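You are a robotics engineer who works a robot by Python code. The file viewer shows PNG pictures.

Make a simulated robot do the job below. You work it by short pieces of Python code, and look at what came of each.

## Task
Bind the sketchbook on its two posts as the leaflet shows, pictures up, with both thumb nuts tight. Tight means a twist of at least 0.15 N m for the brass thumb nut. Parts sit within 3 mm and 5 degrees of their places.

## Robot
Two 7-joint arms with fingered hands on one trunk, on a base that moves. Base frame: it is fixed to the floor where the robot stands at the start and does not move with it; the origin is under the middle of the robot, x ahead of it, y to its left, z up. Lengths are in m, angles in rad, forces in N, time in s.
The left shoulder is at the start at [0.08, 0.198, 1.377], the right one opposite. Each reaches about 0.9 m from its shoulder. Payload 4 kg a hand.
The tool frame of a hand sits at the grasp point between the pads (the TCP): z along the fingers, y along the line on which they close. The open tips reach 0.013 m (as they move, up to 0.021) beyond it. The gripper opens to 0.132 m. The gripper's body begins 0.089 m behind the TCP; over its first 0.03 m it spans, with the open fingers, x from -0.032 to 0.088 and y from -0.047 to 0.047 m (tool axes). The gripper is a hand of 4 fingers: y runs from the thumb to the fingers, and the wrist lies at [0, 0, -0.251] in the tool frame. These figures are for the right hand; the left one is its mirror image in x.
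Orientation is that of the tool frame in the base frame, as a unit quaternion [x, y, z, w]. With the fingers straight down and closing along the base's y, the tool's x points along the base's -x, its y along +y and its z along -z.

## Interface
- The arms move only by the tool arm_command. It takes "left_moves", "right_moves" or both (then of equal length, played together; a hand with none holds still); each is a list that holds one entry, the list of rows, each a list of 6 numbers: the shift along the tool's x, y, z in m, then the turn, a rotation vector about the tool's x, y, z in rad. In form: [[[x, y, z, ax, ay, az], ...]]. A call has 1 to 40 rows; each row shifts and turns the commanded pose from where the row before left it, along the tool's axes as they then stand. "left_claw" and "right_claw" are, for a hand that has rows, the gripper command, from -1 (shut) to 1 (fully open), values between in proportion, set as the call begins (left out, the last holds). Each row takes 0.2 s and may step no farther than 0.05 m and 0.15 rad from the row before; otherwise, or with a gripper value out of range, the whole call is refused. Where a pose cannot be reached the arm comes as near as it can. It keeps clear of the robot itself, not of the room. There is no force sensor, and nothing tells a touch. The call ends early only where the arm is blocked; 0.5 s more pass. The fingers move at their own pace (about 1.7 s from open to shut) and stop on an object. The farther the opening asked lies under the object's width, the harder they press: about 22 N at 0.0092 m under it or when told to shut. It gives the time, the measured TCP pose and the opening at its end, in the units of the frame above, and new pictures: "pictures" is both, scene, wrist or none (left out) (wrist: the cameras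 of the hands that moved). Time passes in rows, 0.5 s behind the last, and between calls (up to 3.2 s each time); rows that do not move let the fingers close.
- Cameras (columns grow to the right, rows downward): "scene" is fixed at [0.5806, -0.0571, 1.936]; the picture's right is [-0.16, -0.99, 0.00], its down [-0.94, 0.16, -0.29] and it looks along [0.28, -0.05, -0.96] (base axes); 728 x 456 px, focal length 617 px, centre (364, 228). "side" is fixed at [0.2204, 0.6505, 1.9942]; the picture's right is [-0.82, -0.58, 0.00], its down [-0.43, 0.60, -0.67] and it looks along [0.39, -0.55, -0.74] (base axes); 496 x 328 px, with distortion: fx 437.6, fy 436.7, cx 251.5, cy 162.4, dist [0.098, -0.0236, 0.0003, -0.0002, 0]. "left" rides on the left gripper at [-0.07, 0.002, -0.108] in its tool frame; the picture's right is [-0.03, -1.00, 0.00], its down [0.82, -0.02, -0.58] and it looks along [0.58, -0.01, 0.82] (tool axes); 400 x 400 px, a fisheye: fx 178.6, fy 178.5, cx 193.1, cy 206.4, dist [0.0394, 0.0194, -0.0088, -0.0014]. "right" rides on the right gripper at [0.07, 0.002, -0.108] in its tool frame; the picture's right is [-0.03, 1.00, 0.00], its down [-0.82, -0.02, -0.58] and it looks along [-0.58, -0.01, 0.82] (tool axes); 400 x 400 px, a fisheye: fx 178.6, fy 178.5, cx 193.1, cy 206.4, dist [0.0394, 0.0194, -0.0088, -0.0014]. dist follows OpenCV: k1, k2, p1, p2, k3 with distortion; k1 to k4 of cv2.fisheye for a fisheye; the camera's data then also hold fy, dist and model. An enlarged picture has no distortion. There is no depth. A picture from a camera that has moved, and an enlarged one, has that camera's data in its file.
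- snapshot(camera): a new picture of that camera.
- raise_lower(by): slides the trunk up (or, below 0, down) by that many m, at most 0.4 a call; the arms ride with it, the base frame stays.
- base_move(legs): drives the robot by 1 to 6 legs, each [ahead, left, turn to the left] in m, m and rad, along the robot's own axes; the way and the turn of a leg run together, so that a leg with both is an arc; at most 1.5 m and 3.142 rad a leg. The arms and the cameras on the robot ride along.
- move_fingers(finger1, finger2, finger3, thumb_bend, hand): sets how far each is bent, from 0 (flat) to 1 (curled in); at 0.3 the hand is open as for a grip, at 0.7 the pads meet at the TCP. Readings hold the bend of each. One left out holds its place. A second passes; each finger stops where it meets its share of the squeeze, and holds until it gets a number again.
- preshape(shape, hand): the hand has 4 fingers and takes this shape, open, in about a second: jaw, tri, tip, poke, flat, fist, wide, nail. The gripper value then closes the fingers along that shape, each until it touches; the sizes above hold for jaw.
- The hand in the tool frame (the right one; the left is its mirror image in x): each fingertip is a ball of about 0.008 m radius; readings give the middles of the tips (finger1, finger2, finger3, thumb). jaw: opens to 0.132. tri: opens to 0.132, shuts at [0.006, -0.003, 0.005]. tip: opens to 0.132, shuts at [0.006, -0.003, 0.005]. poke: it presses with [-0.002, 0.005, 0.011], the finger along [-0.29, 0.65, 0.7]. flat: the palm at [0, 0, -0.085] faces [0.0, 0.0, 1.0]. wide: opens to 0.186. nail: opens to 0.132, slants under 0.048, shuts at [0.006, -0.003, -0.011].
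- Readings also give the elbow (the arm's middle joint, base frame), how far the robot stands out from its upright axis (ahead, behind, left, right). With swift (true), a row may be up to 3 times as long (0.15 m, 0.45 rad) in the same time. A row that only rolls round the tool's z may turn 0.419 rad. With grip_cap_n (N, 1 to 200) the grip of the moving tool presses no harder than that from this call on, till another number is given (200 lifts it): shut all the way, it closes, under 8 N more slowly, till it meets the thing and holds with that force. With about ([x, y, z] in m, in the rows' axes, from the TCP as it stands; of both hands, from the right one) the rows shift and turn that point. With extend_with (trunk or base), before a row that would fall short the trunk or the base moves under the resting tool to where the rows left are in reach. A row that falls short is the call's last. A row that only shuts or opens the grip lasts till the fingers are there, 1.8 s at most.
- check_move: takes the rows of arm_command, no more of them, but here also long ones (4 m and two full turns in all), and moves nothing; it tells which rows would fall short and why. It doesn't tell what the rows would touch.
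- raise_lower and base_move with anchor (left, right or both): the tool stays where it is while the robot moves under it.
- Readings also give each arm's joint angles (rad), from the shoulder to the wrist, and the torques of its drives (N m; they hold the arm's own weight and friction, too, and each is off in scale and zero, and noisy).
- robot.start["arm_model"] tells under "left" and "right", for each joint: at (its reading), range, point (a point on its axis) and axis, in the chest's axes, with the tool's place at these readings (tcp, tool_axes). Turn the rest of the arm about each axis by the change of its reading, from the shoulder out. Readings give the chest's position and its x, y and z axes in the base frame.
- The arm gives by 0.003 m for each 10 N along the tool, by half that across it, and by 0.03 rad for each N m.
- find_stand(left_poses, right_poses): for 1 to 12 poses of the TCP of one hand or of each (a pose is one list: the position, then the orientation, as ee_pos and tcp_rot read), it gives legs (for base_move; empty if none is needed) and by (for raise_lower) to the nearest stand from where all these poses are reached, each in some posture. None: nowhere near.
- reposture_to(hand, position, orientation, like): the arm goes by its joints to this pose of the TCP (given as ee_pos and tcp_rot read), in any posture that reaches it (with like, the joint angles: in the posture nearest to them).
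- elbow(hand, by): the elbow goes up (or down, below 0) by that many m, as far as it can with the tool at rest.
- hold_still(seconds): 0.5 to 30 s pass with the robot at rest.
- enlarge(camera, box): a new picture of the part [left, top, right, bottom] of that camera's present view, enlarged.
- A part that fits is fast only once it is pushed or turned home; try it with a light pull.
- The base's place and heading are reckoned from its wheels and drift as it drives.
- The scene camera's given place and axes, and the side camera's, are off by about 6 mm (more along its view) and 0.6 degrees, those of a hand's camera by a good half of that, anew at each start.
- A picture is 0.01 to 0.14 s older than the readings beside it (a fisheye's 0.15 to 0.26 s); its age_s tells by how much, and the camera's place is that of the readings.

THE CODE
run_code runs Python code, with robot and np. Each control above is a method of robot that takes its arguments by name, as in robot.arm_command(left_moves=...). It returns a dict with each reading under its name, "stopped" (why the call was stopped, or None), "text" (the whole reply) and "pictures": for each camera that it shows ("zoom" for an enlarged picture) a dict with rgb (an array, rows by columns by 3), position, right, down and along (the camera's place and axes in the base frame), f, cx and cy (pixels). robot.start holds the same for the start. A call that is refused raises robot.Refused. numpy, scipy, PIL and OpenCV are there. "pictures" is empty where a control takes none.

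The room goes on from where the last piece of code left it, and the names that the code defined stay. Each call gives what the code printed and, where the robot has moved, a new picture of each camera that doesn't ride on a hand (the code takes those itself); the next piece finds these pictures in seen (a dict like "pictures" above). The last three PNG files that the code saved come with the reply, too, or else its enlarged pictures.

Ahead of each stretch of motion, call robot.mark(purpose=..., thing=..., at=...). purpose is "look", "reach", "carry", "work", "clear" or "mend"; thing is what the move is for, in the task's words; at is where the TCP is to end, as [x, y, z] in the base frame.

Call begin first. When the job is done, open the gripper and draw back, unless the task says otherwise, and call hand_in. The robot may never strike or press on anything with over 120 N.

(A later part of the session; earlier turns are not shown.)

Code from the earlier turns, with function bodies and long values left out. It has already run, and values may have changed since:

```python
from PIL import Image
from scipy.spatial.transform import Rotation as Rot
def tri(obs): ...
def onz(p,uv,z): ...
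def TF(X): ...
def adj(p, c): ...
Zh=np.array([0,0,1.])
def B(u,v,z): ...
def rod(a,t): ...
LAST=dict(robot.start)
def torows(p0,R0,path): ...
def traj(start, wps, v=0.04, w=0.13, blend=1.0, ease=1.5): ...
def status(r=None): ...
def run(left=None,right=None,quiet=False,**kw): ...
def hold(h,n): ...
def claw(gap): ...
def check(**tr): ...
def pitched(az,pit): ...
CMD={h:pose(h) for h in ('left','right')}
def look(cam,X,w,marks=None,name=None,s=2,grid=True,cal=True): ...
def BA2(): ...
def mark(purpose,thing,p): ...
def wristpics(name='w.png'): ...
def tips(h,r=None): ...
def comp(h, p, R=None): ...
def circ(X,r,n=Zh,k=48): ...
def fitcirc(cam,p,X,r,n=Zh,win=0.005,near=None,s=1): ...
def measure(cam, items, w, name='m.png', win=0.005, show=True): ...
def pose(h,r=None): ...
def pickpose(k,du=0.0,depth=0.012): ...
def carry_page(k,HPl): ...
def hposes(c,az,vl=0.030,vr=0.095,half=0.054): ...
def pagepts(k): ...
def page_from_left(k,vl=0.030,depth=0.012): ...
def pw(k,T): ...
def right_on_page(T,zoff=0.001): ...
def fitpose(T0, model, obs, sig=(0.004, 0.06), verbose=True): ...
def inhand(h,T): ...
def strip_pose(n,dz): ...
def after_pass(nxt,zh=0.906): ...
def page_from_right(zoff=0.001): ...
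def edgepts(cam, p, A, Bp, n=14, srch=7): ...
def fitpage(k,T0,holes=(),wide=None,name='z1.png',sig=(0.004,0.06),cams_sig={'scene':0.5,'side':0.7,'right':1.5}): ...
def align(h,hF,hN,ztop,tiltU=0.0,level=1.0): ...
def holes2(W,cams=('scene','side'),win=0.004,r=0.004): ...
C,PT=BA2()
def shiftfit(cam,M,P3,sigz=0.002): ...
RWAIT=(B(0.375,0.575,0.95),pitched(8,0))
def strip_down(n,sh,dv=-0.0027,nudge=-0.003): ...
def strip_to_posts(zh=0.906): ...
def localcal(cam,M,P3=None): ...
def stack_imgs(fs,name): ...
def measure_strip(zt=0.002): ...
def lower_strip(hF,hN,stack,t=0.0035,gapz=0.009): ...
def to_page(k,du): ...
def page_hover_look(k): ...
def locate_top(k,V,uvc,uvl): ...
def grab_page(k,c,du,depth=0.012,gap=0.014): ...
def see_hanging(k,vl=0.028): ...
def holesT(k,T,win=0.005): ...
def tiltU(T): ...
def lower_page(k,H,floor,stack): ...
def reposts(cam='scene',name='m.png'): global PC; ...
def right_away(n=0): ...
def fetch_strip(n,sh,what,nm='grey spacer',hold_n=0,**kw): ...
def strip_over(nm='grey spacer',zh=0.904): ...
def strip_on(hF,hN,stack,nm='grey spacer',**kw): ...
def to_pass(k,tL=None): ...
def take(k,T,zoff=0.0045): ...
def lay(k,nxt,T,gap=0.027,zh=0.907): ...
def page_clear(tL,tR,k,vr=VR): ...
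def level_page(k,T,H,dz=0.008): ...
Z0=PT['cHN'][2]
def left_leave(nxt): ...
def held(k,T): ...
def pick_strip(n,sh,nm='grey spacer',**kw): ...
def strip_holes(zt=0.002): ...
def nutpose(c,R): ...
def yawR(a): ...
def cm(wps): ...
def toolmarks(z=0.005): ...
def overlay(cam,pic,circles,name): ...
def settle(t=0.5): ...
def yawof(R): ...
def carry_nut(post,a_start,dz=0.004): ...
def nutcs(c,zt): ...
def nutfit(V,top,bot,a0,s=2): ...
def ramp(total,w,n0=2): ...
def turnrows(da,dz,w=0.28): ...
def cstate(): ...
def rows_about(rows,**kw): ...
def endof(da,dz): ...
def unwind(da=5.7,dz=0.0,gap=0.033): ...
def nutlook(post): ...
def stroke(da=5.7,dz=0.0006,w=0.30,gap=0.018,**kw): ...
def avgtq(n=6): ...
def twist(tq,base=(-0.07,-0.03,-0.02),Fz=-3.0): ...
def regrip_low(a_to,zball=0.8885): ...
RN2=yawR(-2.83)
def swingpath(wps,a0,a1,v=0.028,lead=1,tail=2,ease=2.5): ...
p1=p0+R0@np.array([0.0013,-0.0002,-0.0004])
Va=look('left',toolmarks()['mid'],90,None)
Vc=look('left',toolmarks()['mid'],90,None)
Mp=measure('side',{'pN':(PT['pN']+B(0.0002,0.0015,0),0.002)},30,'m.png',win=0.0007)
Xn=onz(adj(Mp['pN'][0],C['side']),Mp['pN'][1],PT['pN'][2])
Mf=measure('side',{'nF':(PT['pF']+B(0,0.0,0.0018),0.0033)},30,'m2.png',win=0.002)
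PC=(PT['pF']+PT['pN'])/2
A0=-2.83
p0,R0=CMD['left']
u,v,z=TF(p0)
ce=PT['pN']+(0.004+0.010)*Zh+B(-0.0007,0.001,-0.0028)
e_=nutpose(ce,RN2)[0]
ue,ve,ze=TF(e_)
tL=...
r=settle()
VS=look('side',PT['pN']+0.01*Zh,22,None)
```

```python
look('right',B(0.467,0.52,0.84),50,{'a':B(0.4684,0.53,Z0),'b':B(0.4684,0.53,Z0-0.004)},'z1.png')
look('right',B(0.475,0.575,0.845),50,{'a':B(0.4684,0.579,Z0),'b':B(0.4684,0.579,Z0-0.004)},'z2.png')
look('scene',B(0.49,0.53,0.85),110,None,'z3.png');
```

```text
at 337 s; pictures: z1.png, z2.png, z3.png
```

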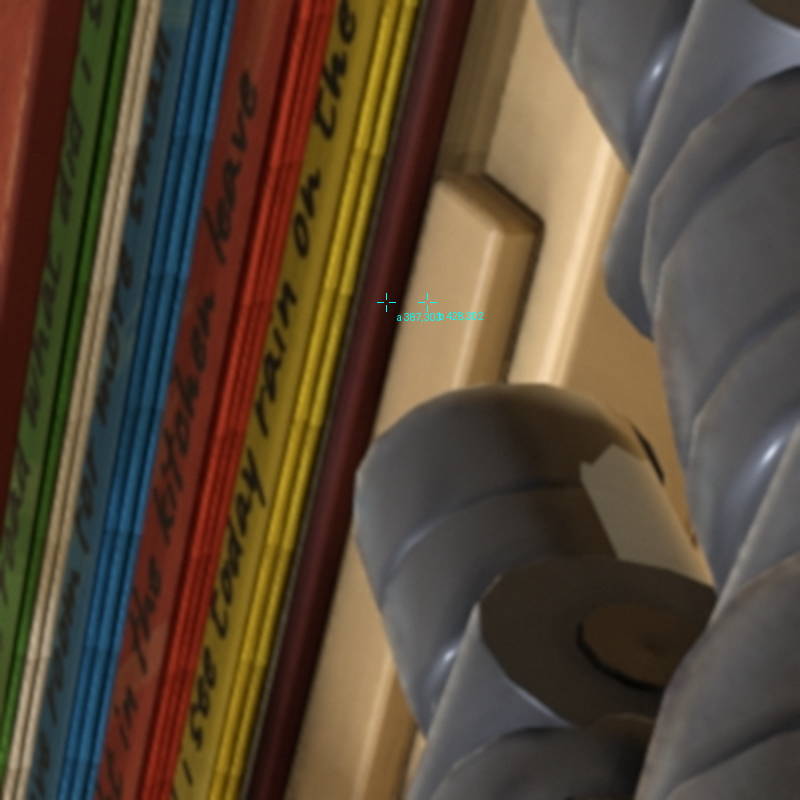

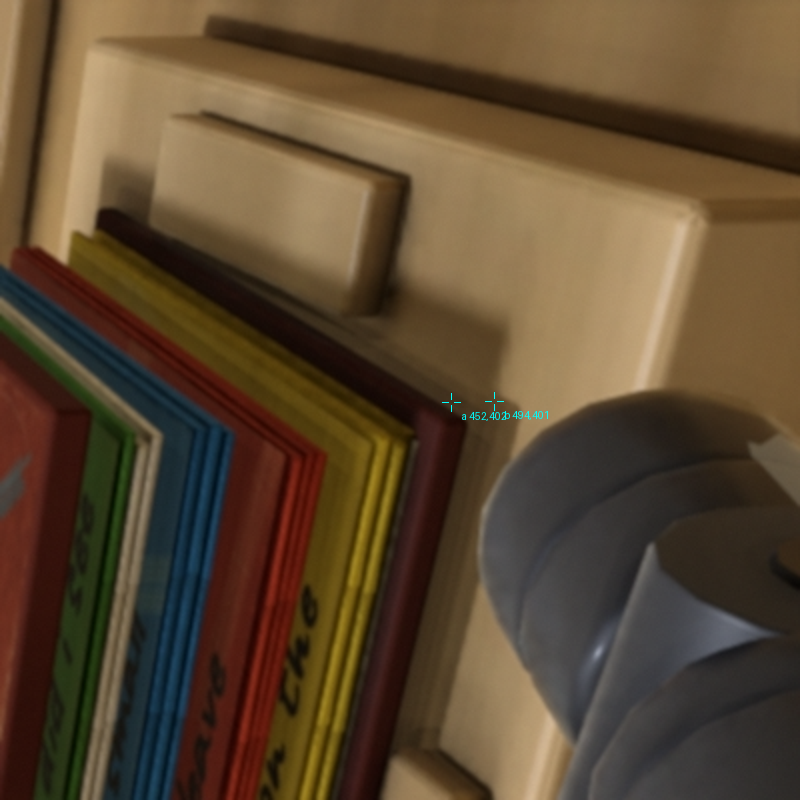

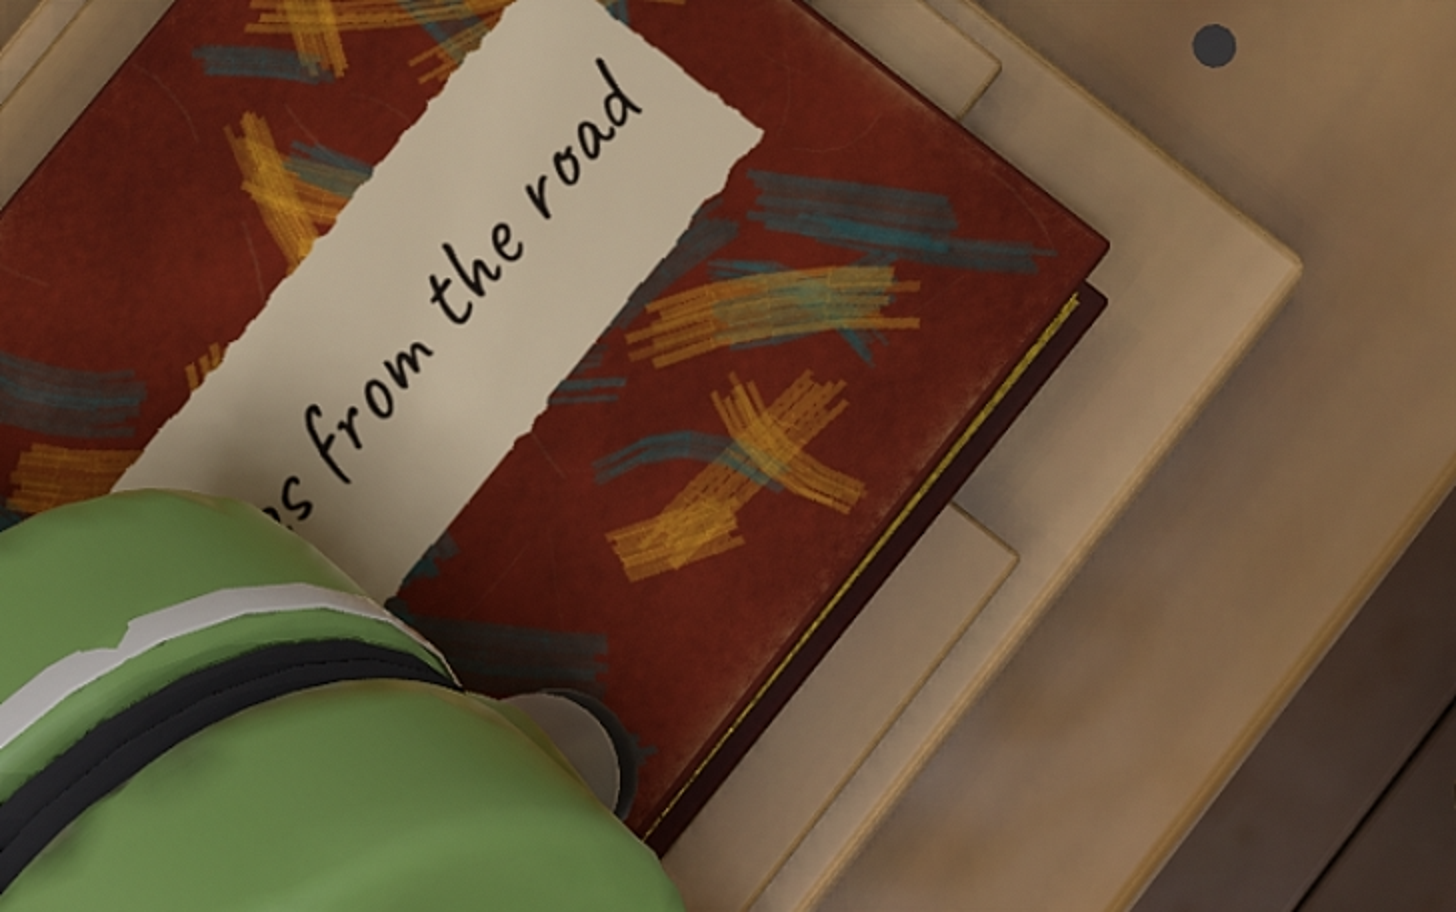

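```python
print(TF(RWAIT[1][:,2]),TF(RWAIT[1][:,0]),TF(pitched(0,8)[:,2]),TF(pitched(0,8)[:,0]),TF(pitched(20,50)[:,2]))
RP=pitched(0,8);TIPL=np.array([-0.018,0.074,0.005])
print([TF(t).round(3) for t in tips('right')])
def tippose(X,R=RP): return X-R@TIPL,R
pre=comp('right',*tippose(B(0.452,0.562,0.8470)))
tR=traj(CMD['right'],[(pre[0]+B(-0.02,0,0.008),pre[1]),(pre[0],pre[1],0.008)],v=0.02,w=0.06,ease=2);print(len(tR),check(right=tR))
mark('mend','sketchbook',tippose(B(0.452,0.562,0.8470))[0])
r=run(right=tR,quiet=True);r=settle();status();print([TF(t).round(4) for t in tips('right')],r['right_joint torques'])
look('right',B(0.465,0.562,0.845),70,None,'z1.png')
look('scene',B(0.47,0.56,0.85),110,None,'z3.png');
```

```text
[0.9903 0.1392 0.    ] [-0.1392  0.9903  0.    ] [ 0.9903  0.     -0.1392] [0. 1. 0.] [ 0.604   0.2198 -0.766 ]
[array([0.379, 0.592, 0.876]), array([0.385, 0.556, 0.876]), array([0.384, 0.554, 1.024]), array([0.379, 0.591, 1.024])]
8 right hand would fall short: row 4, 5 (row 4: joint 7 at its end (1 is at the shoulder); short by 0.014 m and 0.035 rad; another posture of the arm reaches the last pose; with extend_with the robot looks for a place from which the rows are in reach)
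right 
left at [0.4712 0.4286 0.9096] off mm [ 0.1 -1.9  1.9] rot [ 0.0008 -0.0039  0.0007] gap 0.0163 q [-0.19 -0.96  1.33  1.45  0.83 -2.29  2.9 ] elb [0.26 0.21 1.12]
right at [0.4171 0.5764 0.9365] off mm [-39.   -6.3  15.7] rot [ 0.0456  0.0513 -0.0063] gap 0.1316 q [-0.59 -0.96  0.58  1.61 -0.    0.29  3.  ] elb [-0.11  0.55  1.1 ]
t 339.1 chest [0.3148, -0.1904, 1.3615] stopped None
[array([0.4144, 0.5954, 0.8618]), array([0.4172, 0.5593, 0.8624]), array([0.4305, 0.5586, 1.0095]), array([0.428 , 0.5952, 1.0095])] [0.44, -2.68, 5.3, 7.81, -0.23, 0.96, -0.09]
at 339 s; pictures: scene, side, z1.png, z3.png
```

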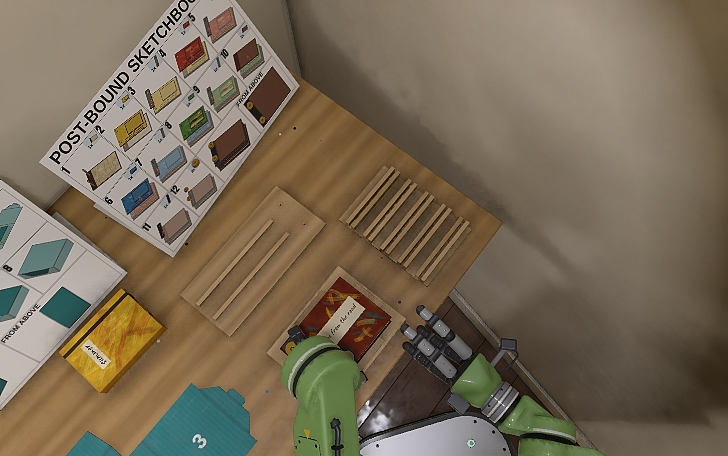

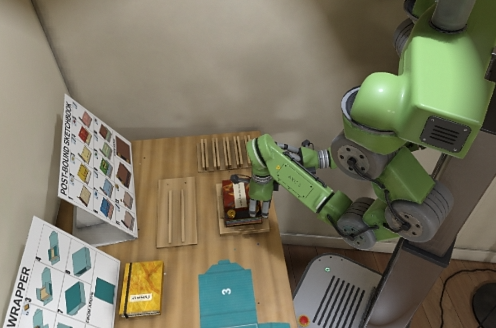

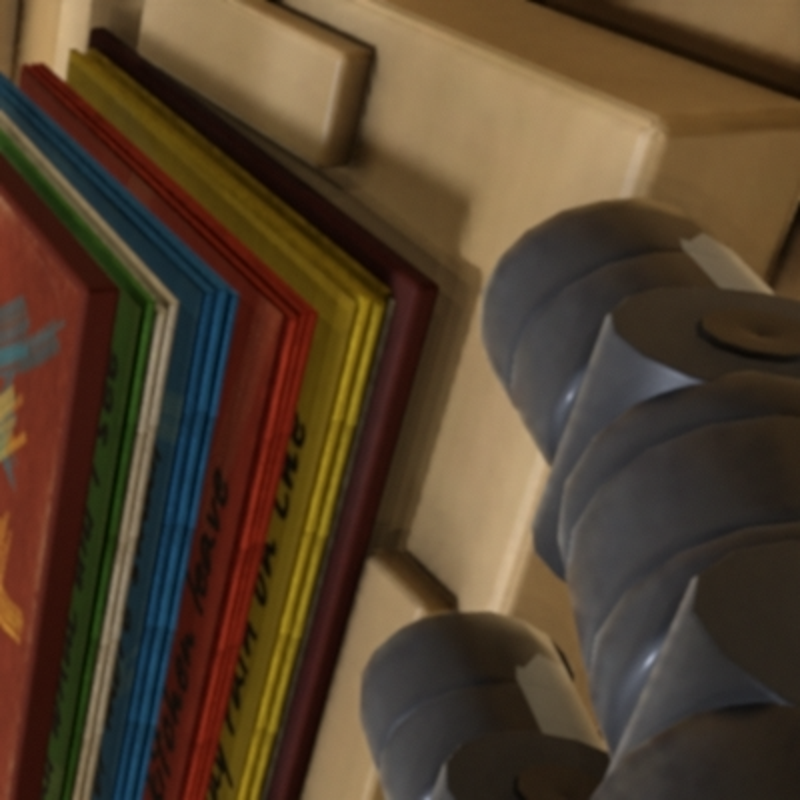

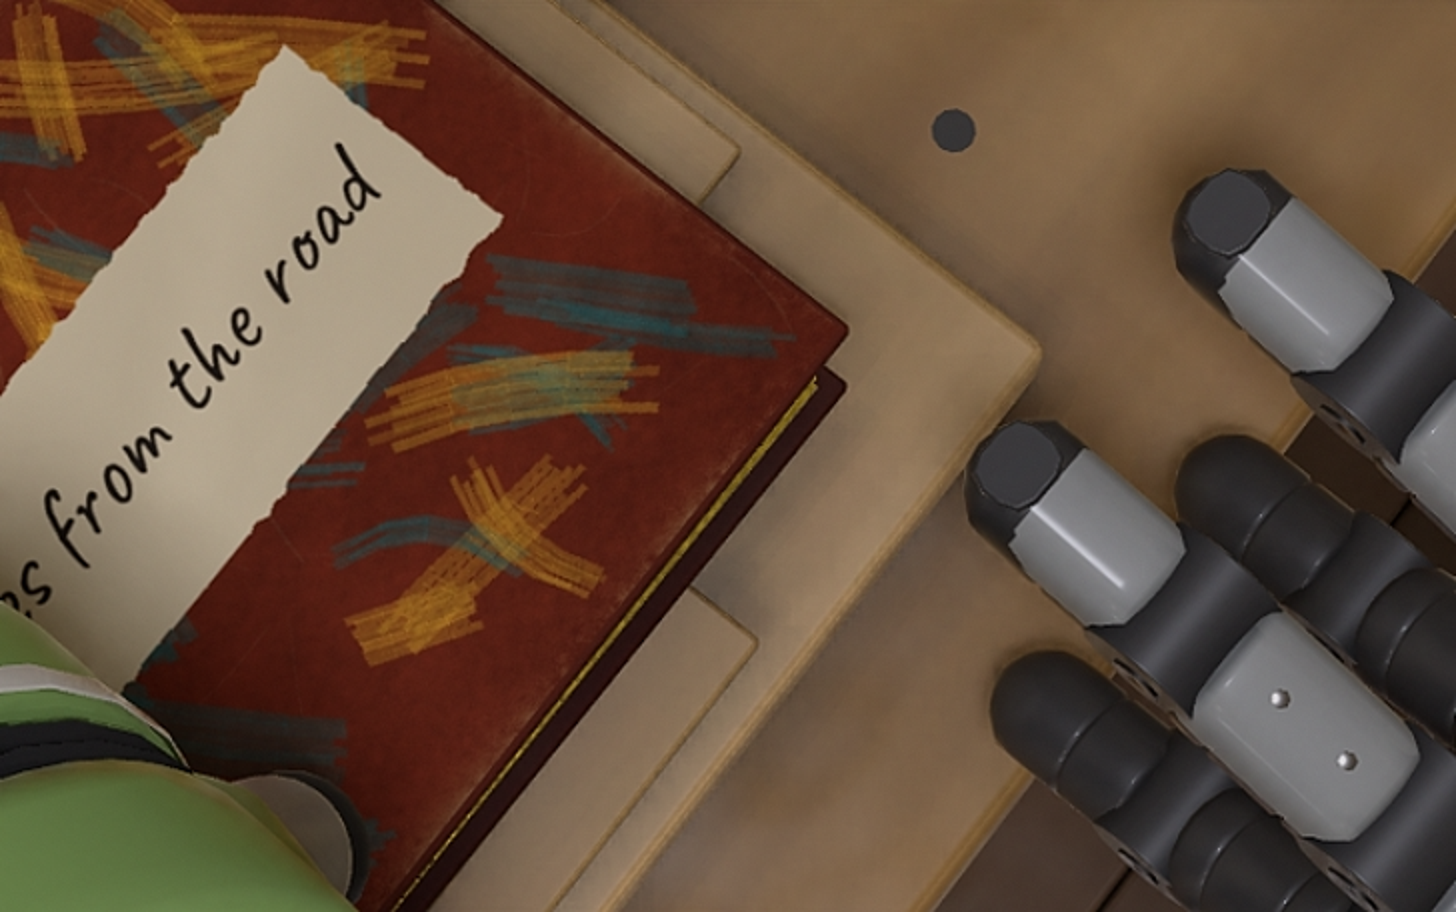

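```python
t_=robot.check_move(right_moves=[[[0,0,0,0,0,0]]]);print(t_['text'][:600])
pm,Rm=pose('right');CMD['right']=(pm-B(0.001,-0.0024,0),Rm)
for az,pit in[(18,22),(18,15),(22,15),(15,25),(12,30)]:
    RP=pitched(az,pit);pre=comp('right',*tippose(B(0.452,0.564,0.8475),RP))
    tR=traj(CMD['right'],[(pre[0]+B(-0.018,-0.003,0.008),pre[1]),(pre[0],pre[1],0.008),(pre[0]+B(0.012,0,0),pre[1],0.008)],v=0.02,w=0.08,ease=2);print(az,pit,len(tR),check(right=tR))
```

```text
every row is in reach
right fingertips at the last pose, as now bent (base frame): [[0.706, -0.168, 0.861], [0.683, -0.14, 0.861], [0.693, -0.132, 1.009], [0.716, -0.161, 1.009]]
18 22 11 every row is in reach
right 
18 15 10 every row is in reach
right 
22 15 11 every row is in reach
right 
15 25 12 every row is in reach
right 
12 30 12 every row is in reach
right
at 339 s; pictures: scene, side
```

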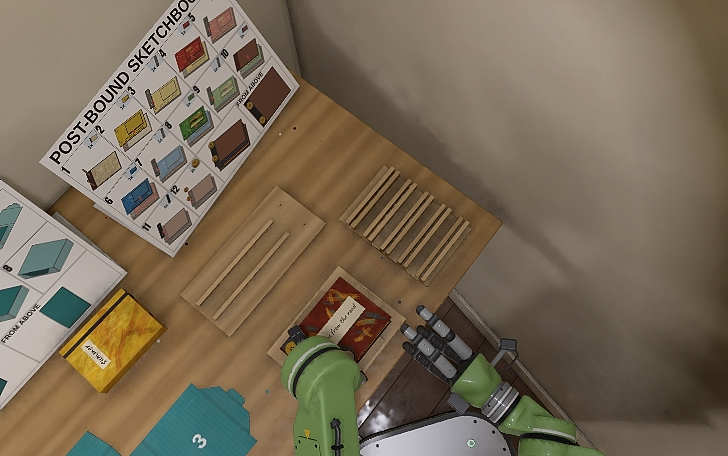

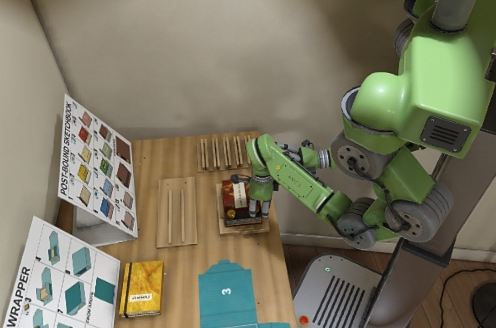

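```python
import re,ast
def cmdpose(h):
    # the controller's own commanded pose, from the tips that check_move reports
    t=robot.check_move(**{h+'_moves':[[[0,0,0,0,0,0]]]})['text'];X=np.array(ast.literal_eval(re.search(r'\[\[.*\]\]',t).group(0)));x=np.array(LAST[h+'_fingertips'])
    return X,x
for h in('left','right'):
    X,x=cmdpose(h);p,R=CMD[h];print(h,np.array([TF(a_-(p+R@b_)) for a_,b_ in zip(X,x)]).round(4)*1000)
X,x=cmdpose('right');Rc=Rot.align_vectors(X-X.mean(0),x-x.mean(0))[0].as_matrix();print(Rot.from_matrix(Rm.T@Rc).as_rotvec())
```

```text
left [[-0.1 -1.1  2.9]
 [ 0.3 -0.5  2.5]
 [-0.5 -1.1  2. ]
 [ 0.5 -1.7  2.5]]
right [[ 2.4 -3.  -0.8]
 [ 1.  -3.1 -1.4]
 [ 0.5 -1.7 -0.5]
 [ 0.9 -1.4 -0.5]]
[ 0.0065 -0.0224  0.0093]
at 339 s; pictures: scene, side
```

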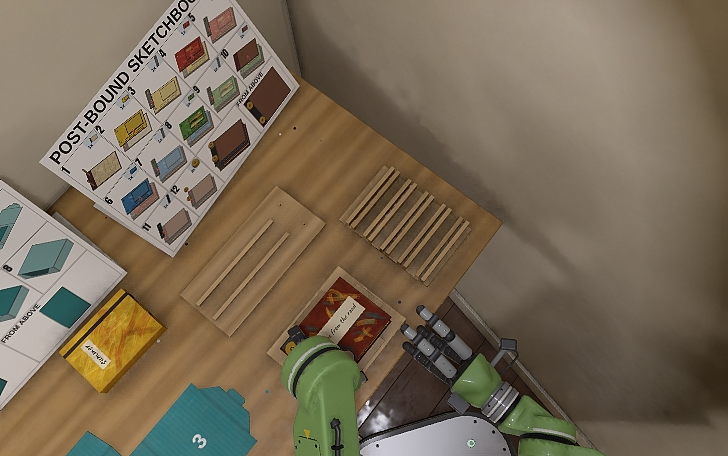

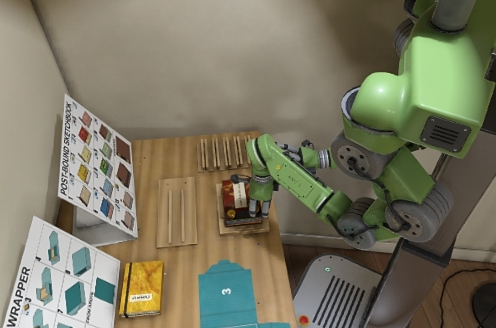

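```python
CMD['right']=(pm+B(0.001,-0.0008,-0.0008),Rm)
RP=pitched(18,18);X0=B(0.450,0.564,0.8485);pre=tippose(X0,RP)
tR=traj(CMD['right'],[(pre[0]+B(-0.016,-0.003,0.008),pre[1]),(pre[0],pre[1],0.008)],v=0.02,w=0.08,ease=2);t=check(right=tR);assert 'every row' in t
mark('mend','sketchbook',pre[0])
r=run(right=tR,quiet=True);r=settle();status();print([TF(t).round(4) for t in tips('right')],r['right_joint torques'])
Vr=look('right',B(0.465,0.562,0.845),90,None)
Vs=look('scene',B(0.47,0.56,0.85),110,None)
cs=[(t,0.008,None) for t in tips('right')];overlay('right',Vr,cs,'z1.png');overlay('scene',Vs,cs,'z3.png')
```

```text
left at [0.4714 0.4286 0.9094] off mm [ 0.3 -1.8  1.7] rot [ 0.0008 -0.0039  0.0007] gap 0.0168 q [-0.19 -0.96  1.35  1.44  0.84 -2.3   2.91] elb [0.26 0.21 1.12]
right at [0.4606 0.5873 0.9207] off mm [-1.   0.6  0.3] rot [ 0.0028 -0.0031  0.0012] gap 0.1316 q [-0.88 -1.07  1.09  1.29  1.59  0.64  1.39] elb [-0.05  0.59  1.11]
t 341.9 chest [0.3159, -0.1913, 1.3573] stopped None
[array([0.438 , 0.5996, 0.848 ]), array([0.45  , 0.5654, 0.8486]), array([0.4927, 0.5786, 0.9894]), array([0.4809, 0.6134, 0.9893])] [0.39, -0.5, 8.14, 8.21, -0.77, -0.16, -0.09]
at 342 s; pictures: scene, side, z1.png, z3.png
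```

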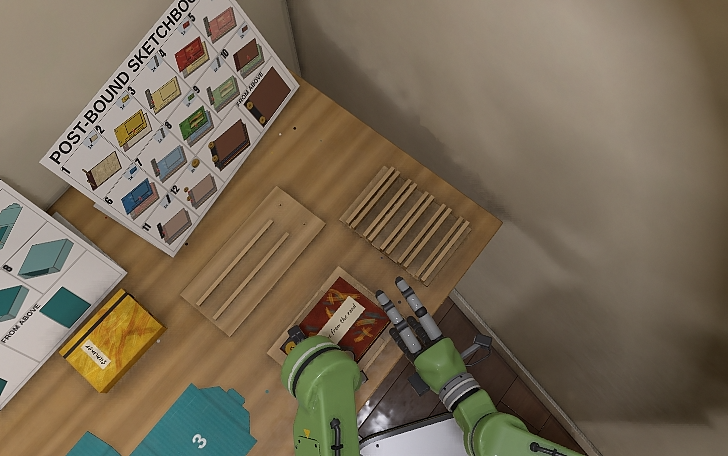

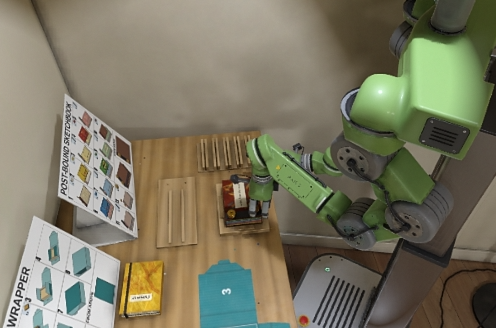

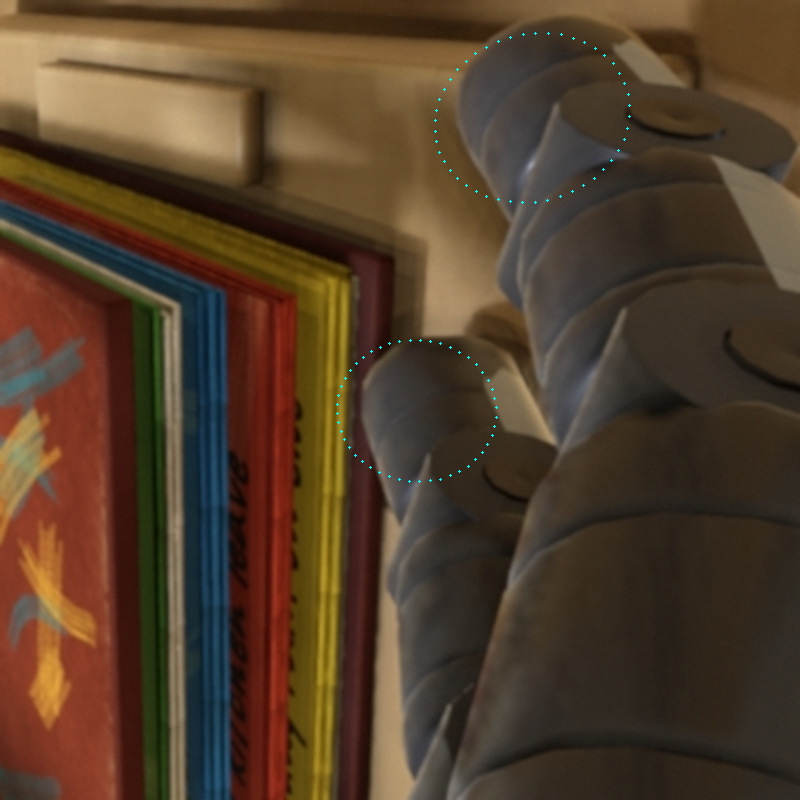

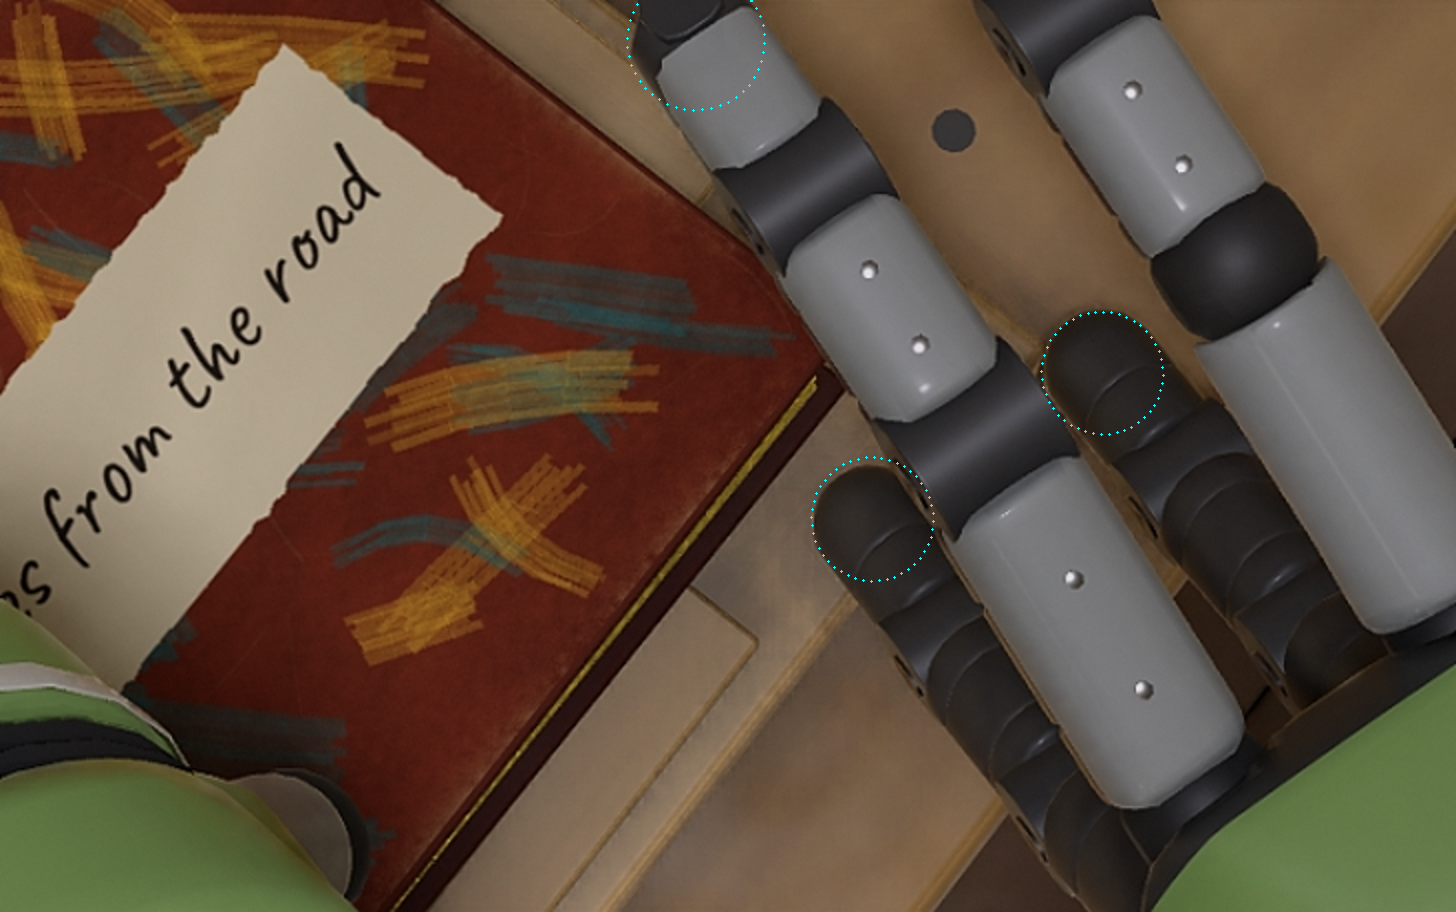

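```python
p0,R0=CMD['right']
tR=traj(CMD['right'],[(p0+B(0.006,0,-0.002),R0,0.004),(p0+B(0.0125,0,-0.0025),R0,0.0018)],ease=1);tR+=[tR[-1]]+[(p0+B(0.0105,0,-0.0025),R0),(p0+B(0.008,0,-0.002),R0)]
assert 'every row' in check(right=tR)
mark('mend','sketchbook',tR[-1][0])
r=run(right=tR,quiet=True);r=settle();status();print([TF(t).round(4) for t in tips('right')],r['right_joint torques'])
look('right',B(0.467,0.52,0.845),90,None,'z1.png')
look('right',PT['pN']+0.005*Zh,40,None,'z2.png')
look('scene',B(0.47,0.56,0.85),110,None,'z3.png');
```

```text
left at [0.4715 0.4285 0.9091] off mm [ 0.4 -1.9  1.4] rot [ 0.0008 -0.0039  0.0007] gap 0.0147 q [-0.19 -0.96  1.35  1.44  0.84 -2.3   2.91] elb [0.26 0.21 1.12]
right at [0.4684 0.5875 0.9177] off mm [-1.3  0.7 -0.7] rot [ 0.0028 -0.0031  0.0012] gap 0.1308 q [-0.87 -1.03  1.09  1.27  1.6   0.62  1.39] elb [-0.04  0.58  1.1 ]
t 345.6 chest [0.3158, -0.1912, 1.3573] stopped None
[array([0.4452, 0.5988, 0.8465]), array([0.4572, 0.5649, 0.8469]), array([0.5004, 0.5788, 0.9864]), array([0.4887, 0.6136, 0.9863])] [0.9, -0.4, 7.73, 7.57, -0.63, -0.21, -0.05]
at 346 s; pictures: scene, side, z1.png, z2.png, z3.png
```

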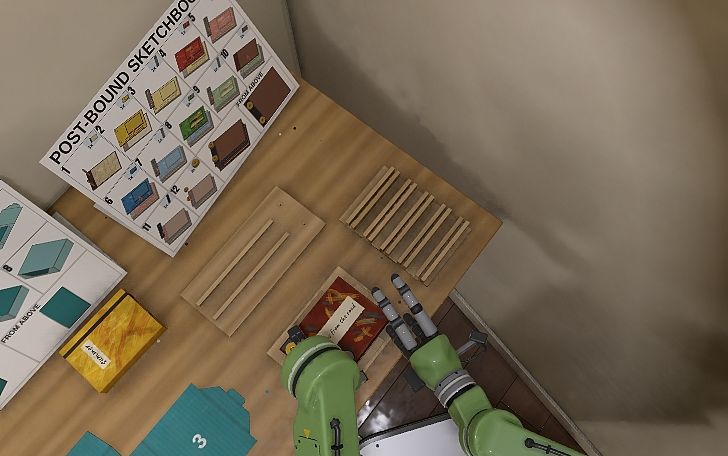

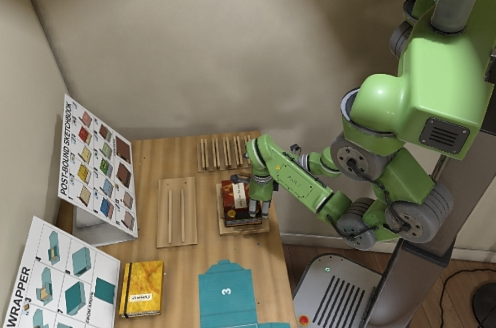

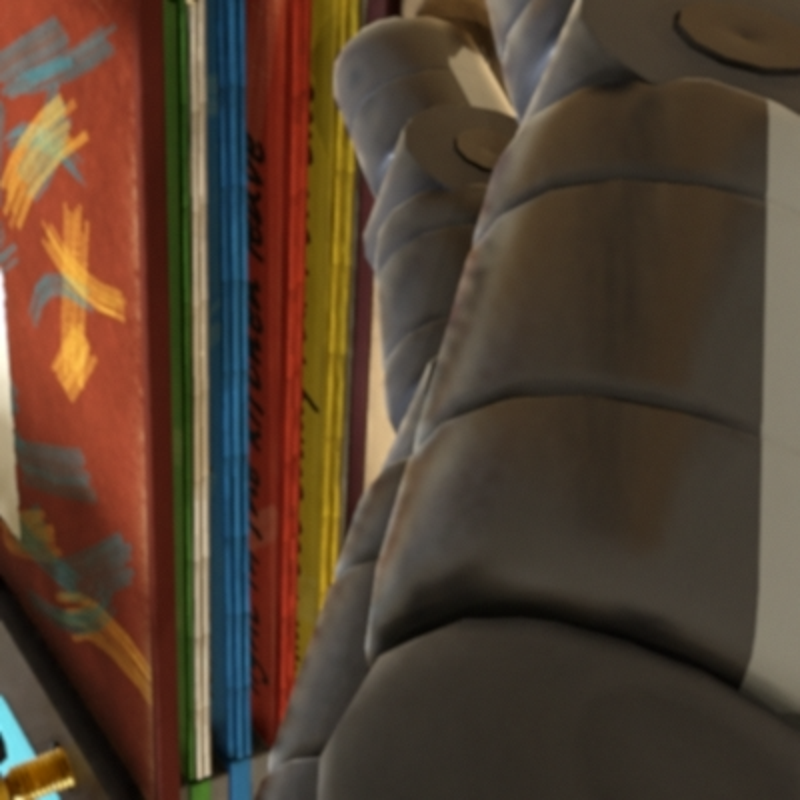

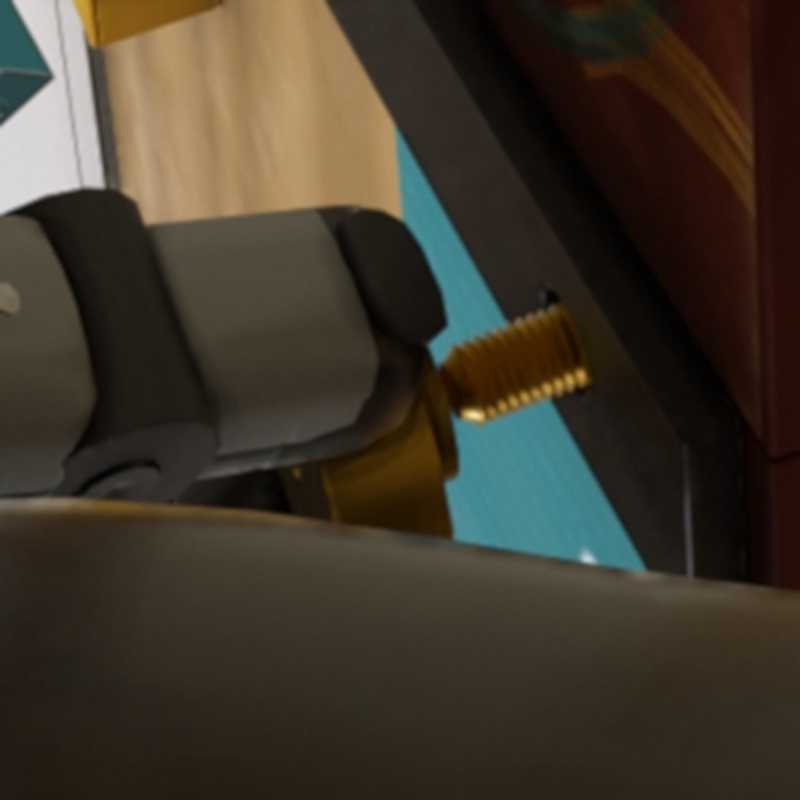

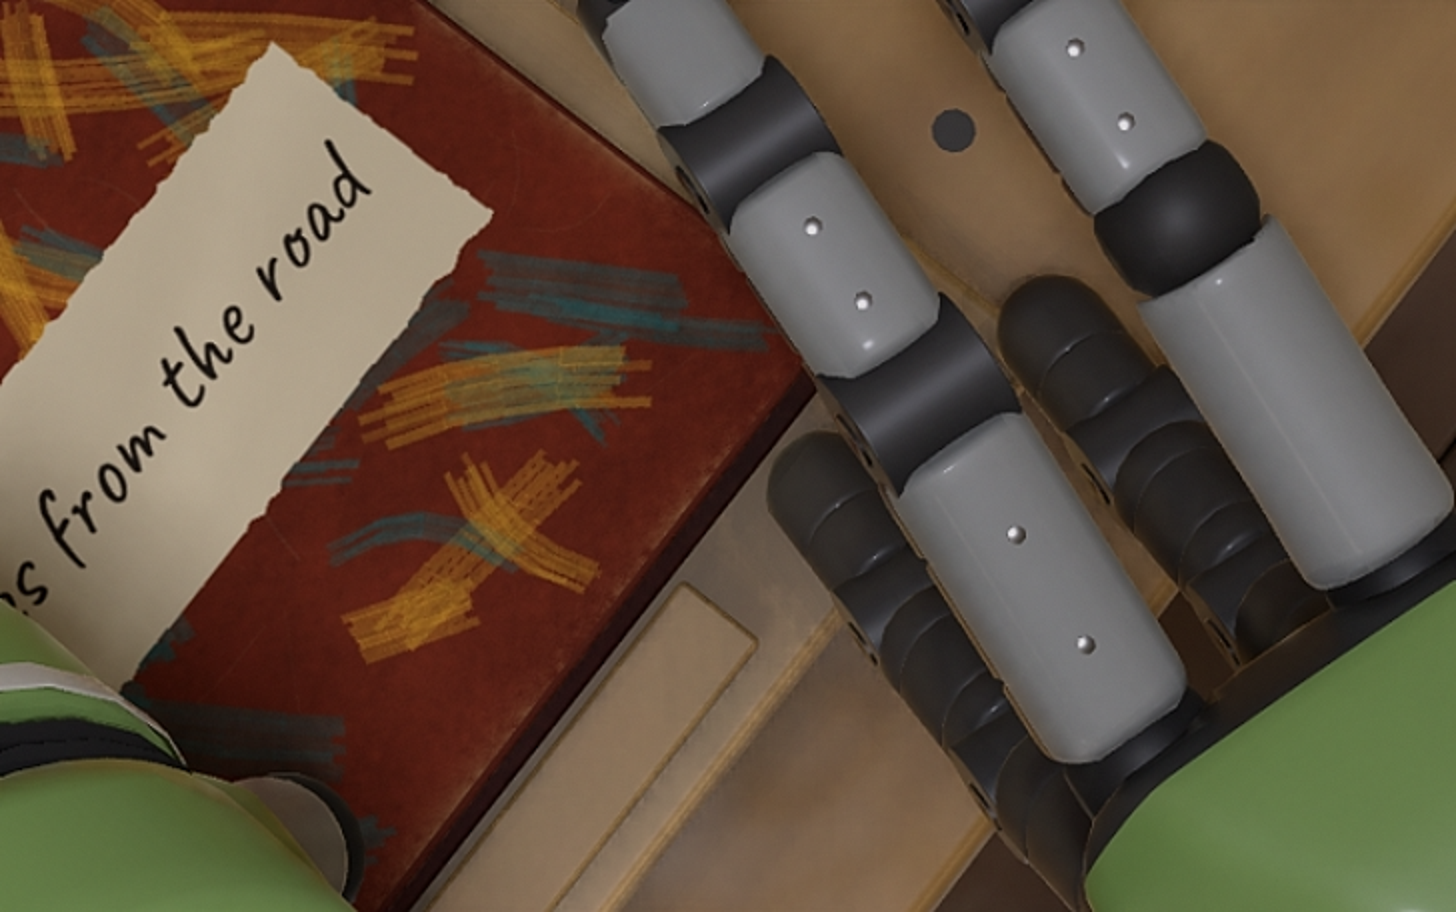

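```python
Xf=B(0.5615,0.4333,0.893)
Mx={c:measure(c,{'nF':(Xf,0.0034)},30,'m_%s.png'%c,win=0.0025) for c in('scene','side')};stack_imgs(['m_scene.png','m_side.png'],'m.png')
X,e=tri([(adj(Mx[c]['nF'][0],C[c]),Mx[c]['nF'][1]) for c in Mx]);print('nut F top',TF(X),e)
PT['pF']=np.array([X[0],X[1],0.8914]);PT['pN']=PT['pF']+B(-0.0721,0.0003,0);PC=(PT['pF']+PT['pN'])/2
VS=look('side',PT['pN']+0.01*Zh,22,None);overlay('side',VS,nutcs(PT['pN'],0.9052),'z3.png')
VL=look('left',toolmarks()['mid'],60,None,'z1.png');cstate()
```

```text
nut F top [0.5611 0.4326 0.8934] [0.0001, 0.0001]
t 345.6 pinch at [0.4889 0.4342 0.9042] cmd [0.4885 0.436  0.9027] yaw -2.829 -2.83 q7 2.906 tq [0.38, 1.93, 9.26, 6.8, -0.08, 0.09, 0.02] tips [0.0194, 0.0162, -0.0153, -0.0156]
at 346 s; pictures: m.png, z3.png, z1.png
```

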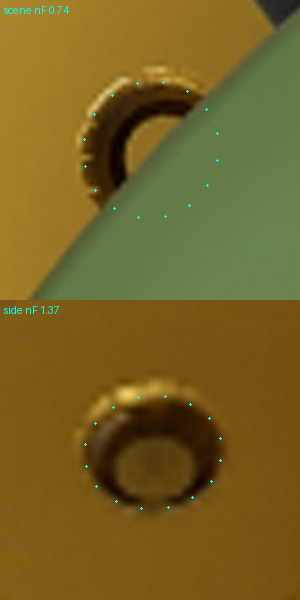

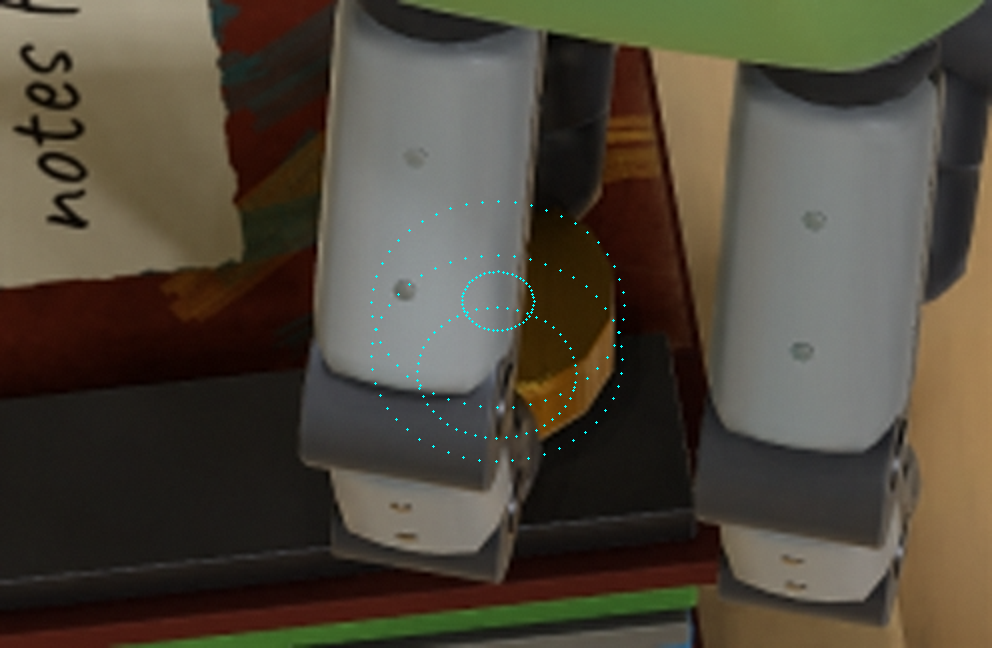

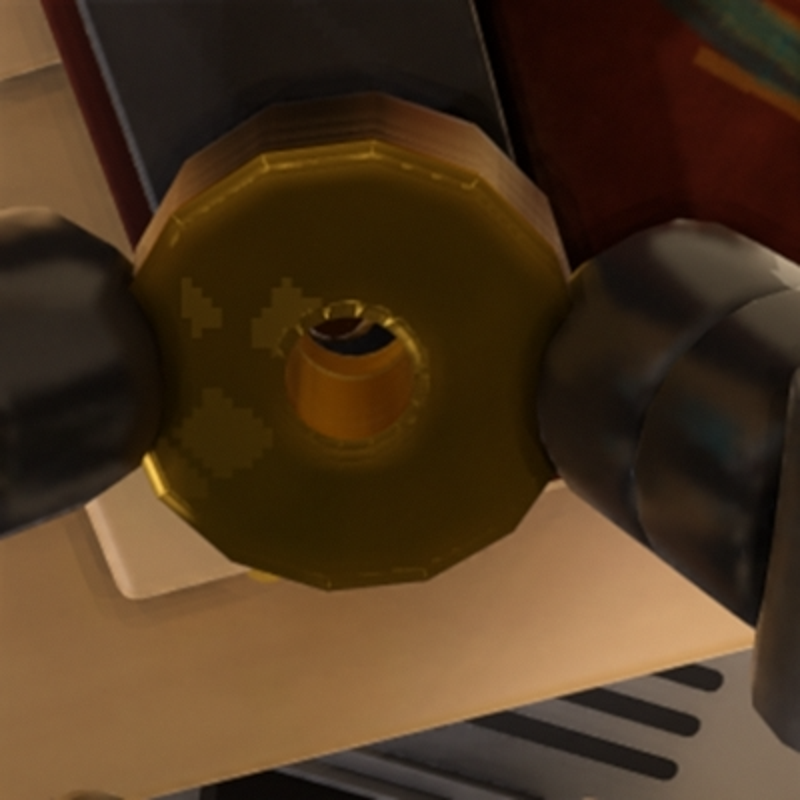

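```python
p0,R0=CMD['left'];d=B(-0.0005,-0.0013,0)
tL=[(p0+d,R0)]+[(p0+d-z*Zh,R0) for z in(0.0008,0.002,0.0035,0.005,0.0065,0.0077,0.0086)]
mark('carry','brass thumb nut',pose('left')[0]+tL[-1][0]-p0)
cstate()
r=run(left=tL,quiet=True);r=settle();cstate()
VRr=look('right',PT['pN']+0.0*Zh,40,None,'z2.png')
VL=look('left',toolmarks()['mid'],60,None,'z1.png')
```

```text
t 345.6 pinch at [0.4889 0.4342 0.9042] cmd [0.4885 0.436  0.9027] yaw -2.829 -2.83 q7 2.906 tq [0.38, 1.93, 9.26, 6.8, -0.08, 0.09, 0.02] tips [0.0194, 0.0162, -0.0153, -0.0156]
t 348.3 pinch at [0.4872 0.4333 0.8958] cmd [0.488  0.4347 0.8941] yaw -2.829 -2.83 q7 2.885 tq [0.05, 1.8, 9.41, 7.24, -0.04, 0.11, 0.06] tips [0.0185, 0.0175, -0.0153, -0.0156]
at 348 s; pictures: scene, side, z2.png, z1.png
```

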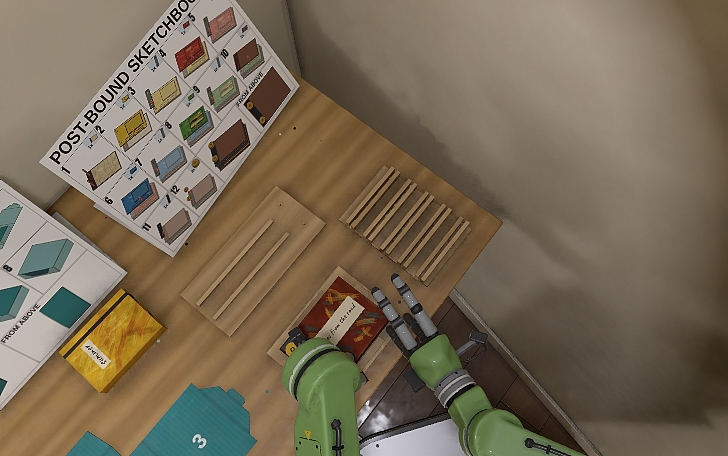

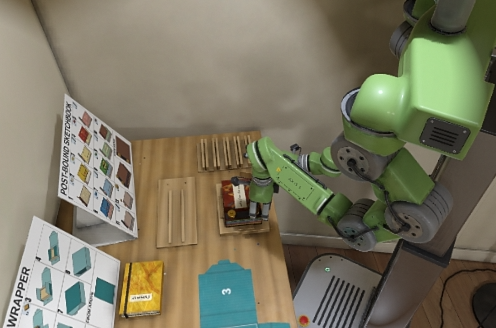

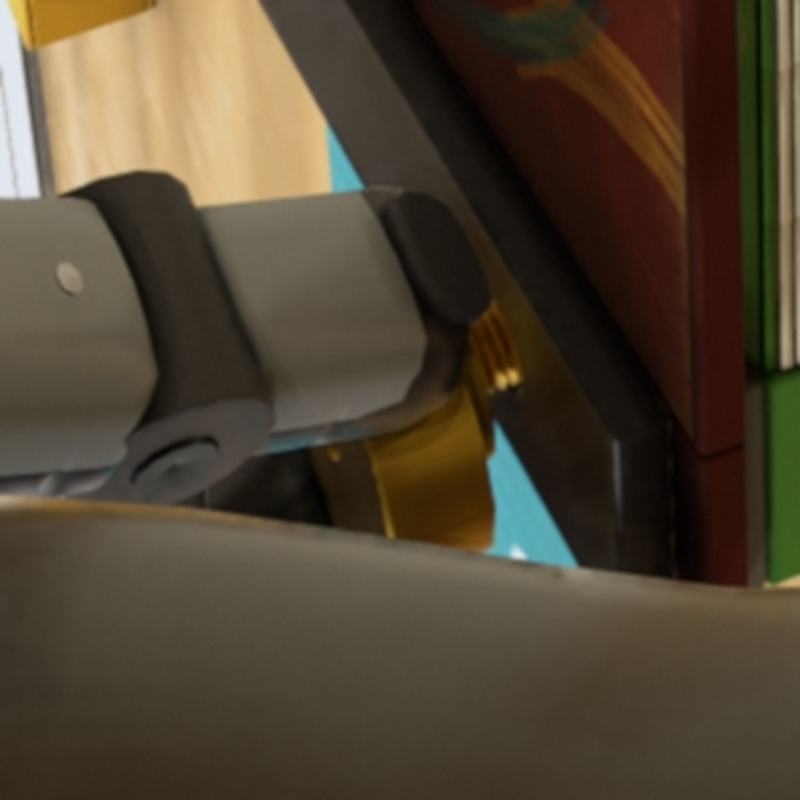

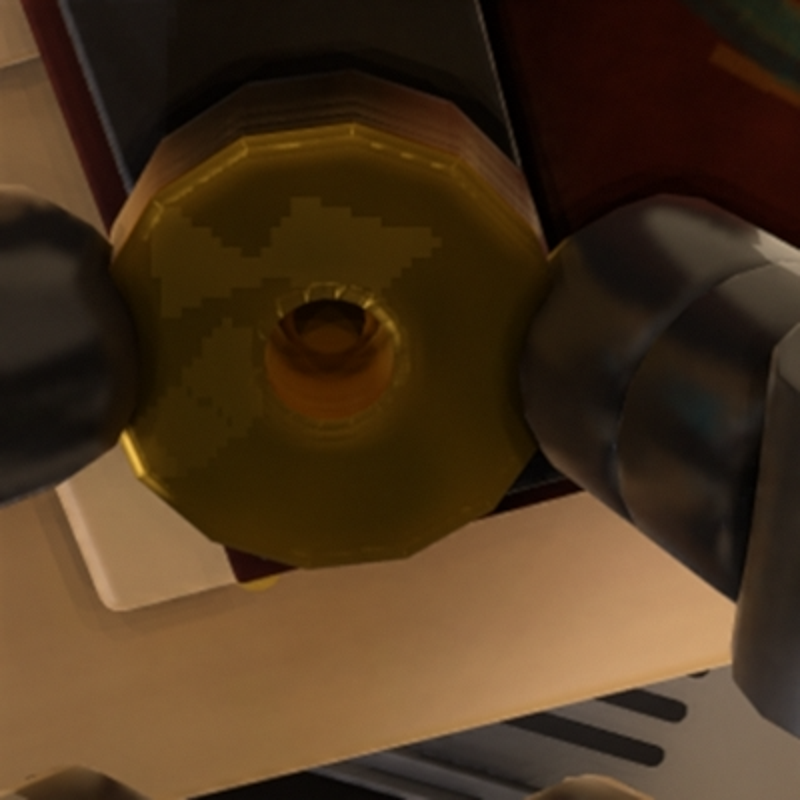

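```python
NX=np.array([-0.0183,0.0014,0.005])
rows=[[0,0,0.0007,0,0,0],[0,0,0.0006,0,0,0]]+turnrows(5.7,0.0007,0.27)
t=robot.check_move(left_moves=[torows(*CMD['left'],[nutpose(CMD['left'][0]+CMD['left'][1]@NX-0.002*Zh,CMD['left'][1]@rod(Zh,a)) for a in np.linspace(0.3,5.7,19)])])['text'];print(t[:200]);assert 'every row' in t
mark('work','brass thumb nut',endof(5.7,0.002))
r=rows_about(rows);cstate()
VL,VRr=nutlook('pN');status()
```

```text
every row is in reach
left fingertips at the last pose, as now bent (base frame): [[0.637, 0.011, 0.894], [0.619, -0.02, 0.894], [0.646, -0.038, 0.894], [0.667, -0.007, 0.893]]
(swift)
t 354.0 pinch at [0.4883 0.4319 0.8952] cmd [0.4884 0.4334 0.8921] yaw 2.874 2.87 q7 -2.428 tq [-0.08, 4.29, 7.52, 6.71, -0.2, -0.13, 0.08] tips [0.0185, 0.0142, -0.0124, -0.0166]
left at [0.471  0.4381 0.9002] off mm [-0.2 -1.5  3.1] rot [-0.0018 -0.001   0.0043] gap 0.016 q [-0.21 -0.48  0.6   1.9   1.18 -2.74 -2.43] elb [0.28 0.22 1.05]
right at [0.4695 0.5873 0.9192] off mm [-0.2  0.5  0.8] rot [ 0.0014 -0.0022  0.0005] gap 0.131 q [-0.87 -1.02  1.06  1.27  1.61  0.62  1.38] elb [-0.04  0.58  1.11]
t 354.0 chest [0.3165, -0.1889, 1.3619] stopped None
at 354 s; pictures: scene, side, z1.png
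```

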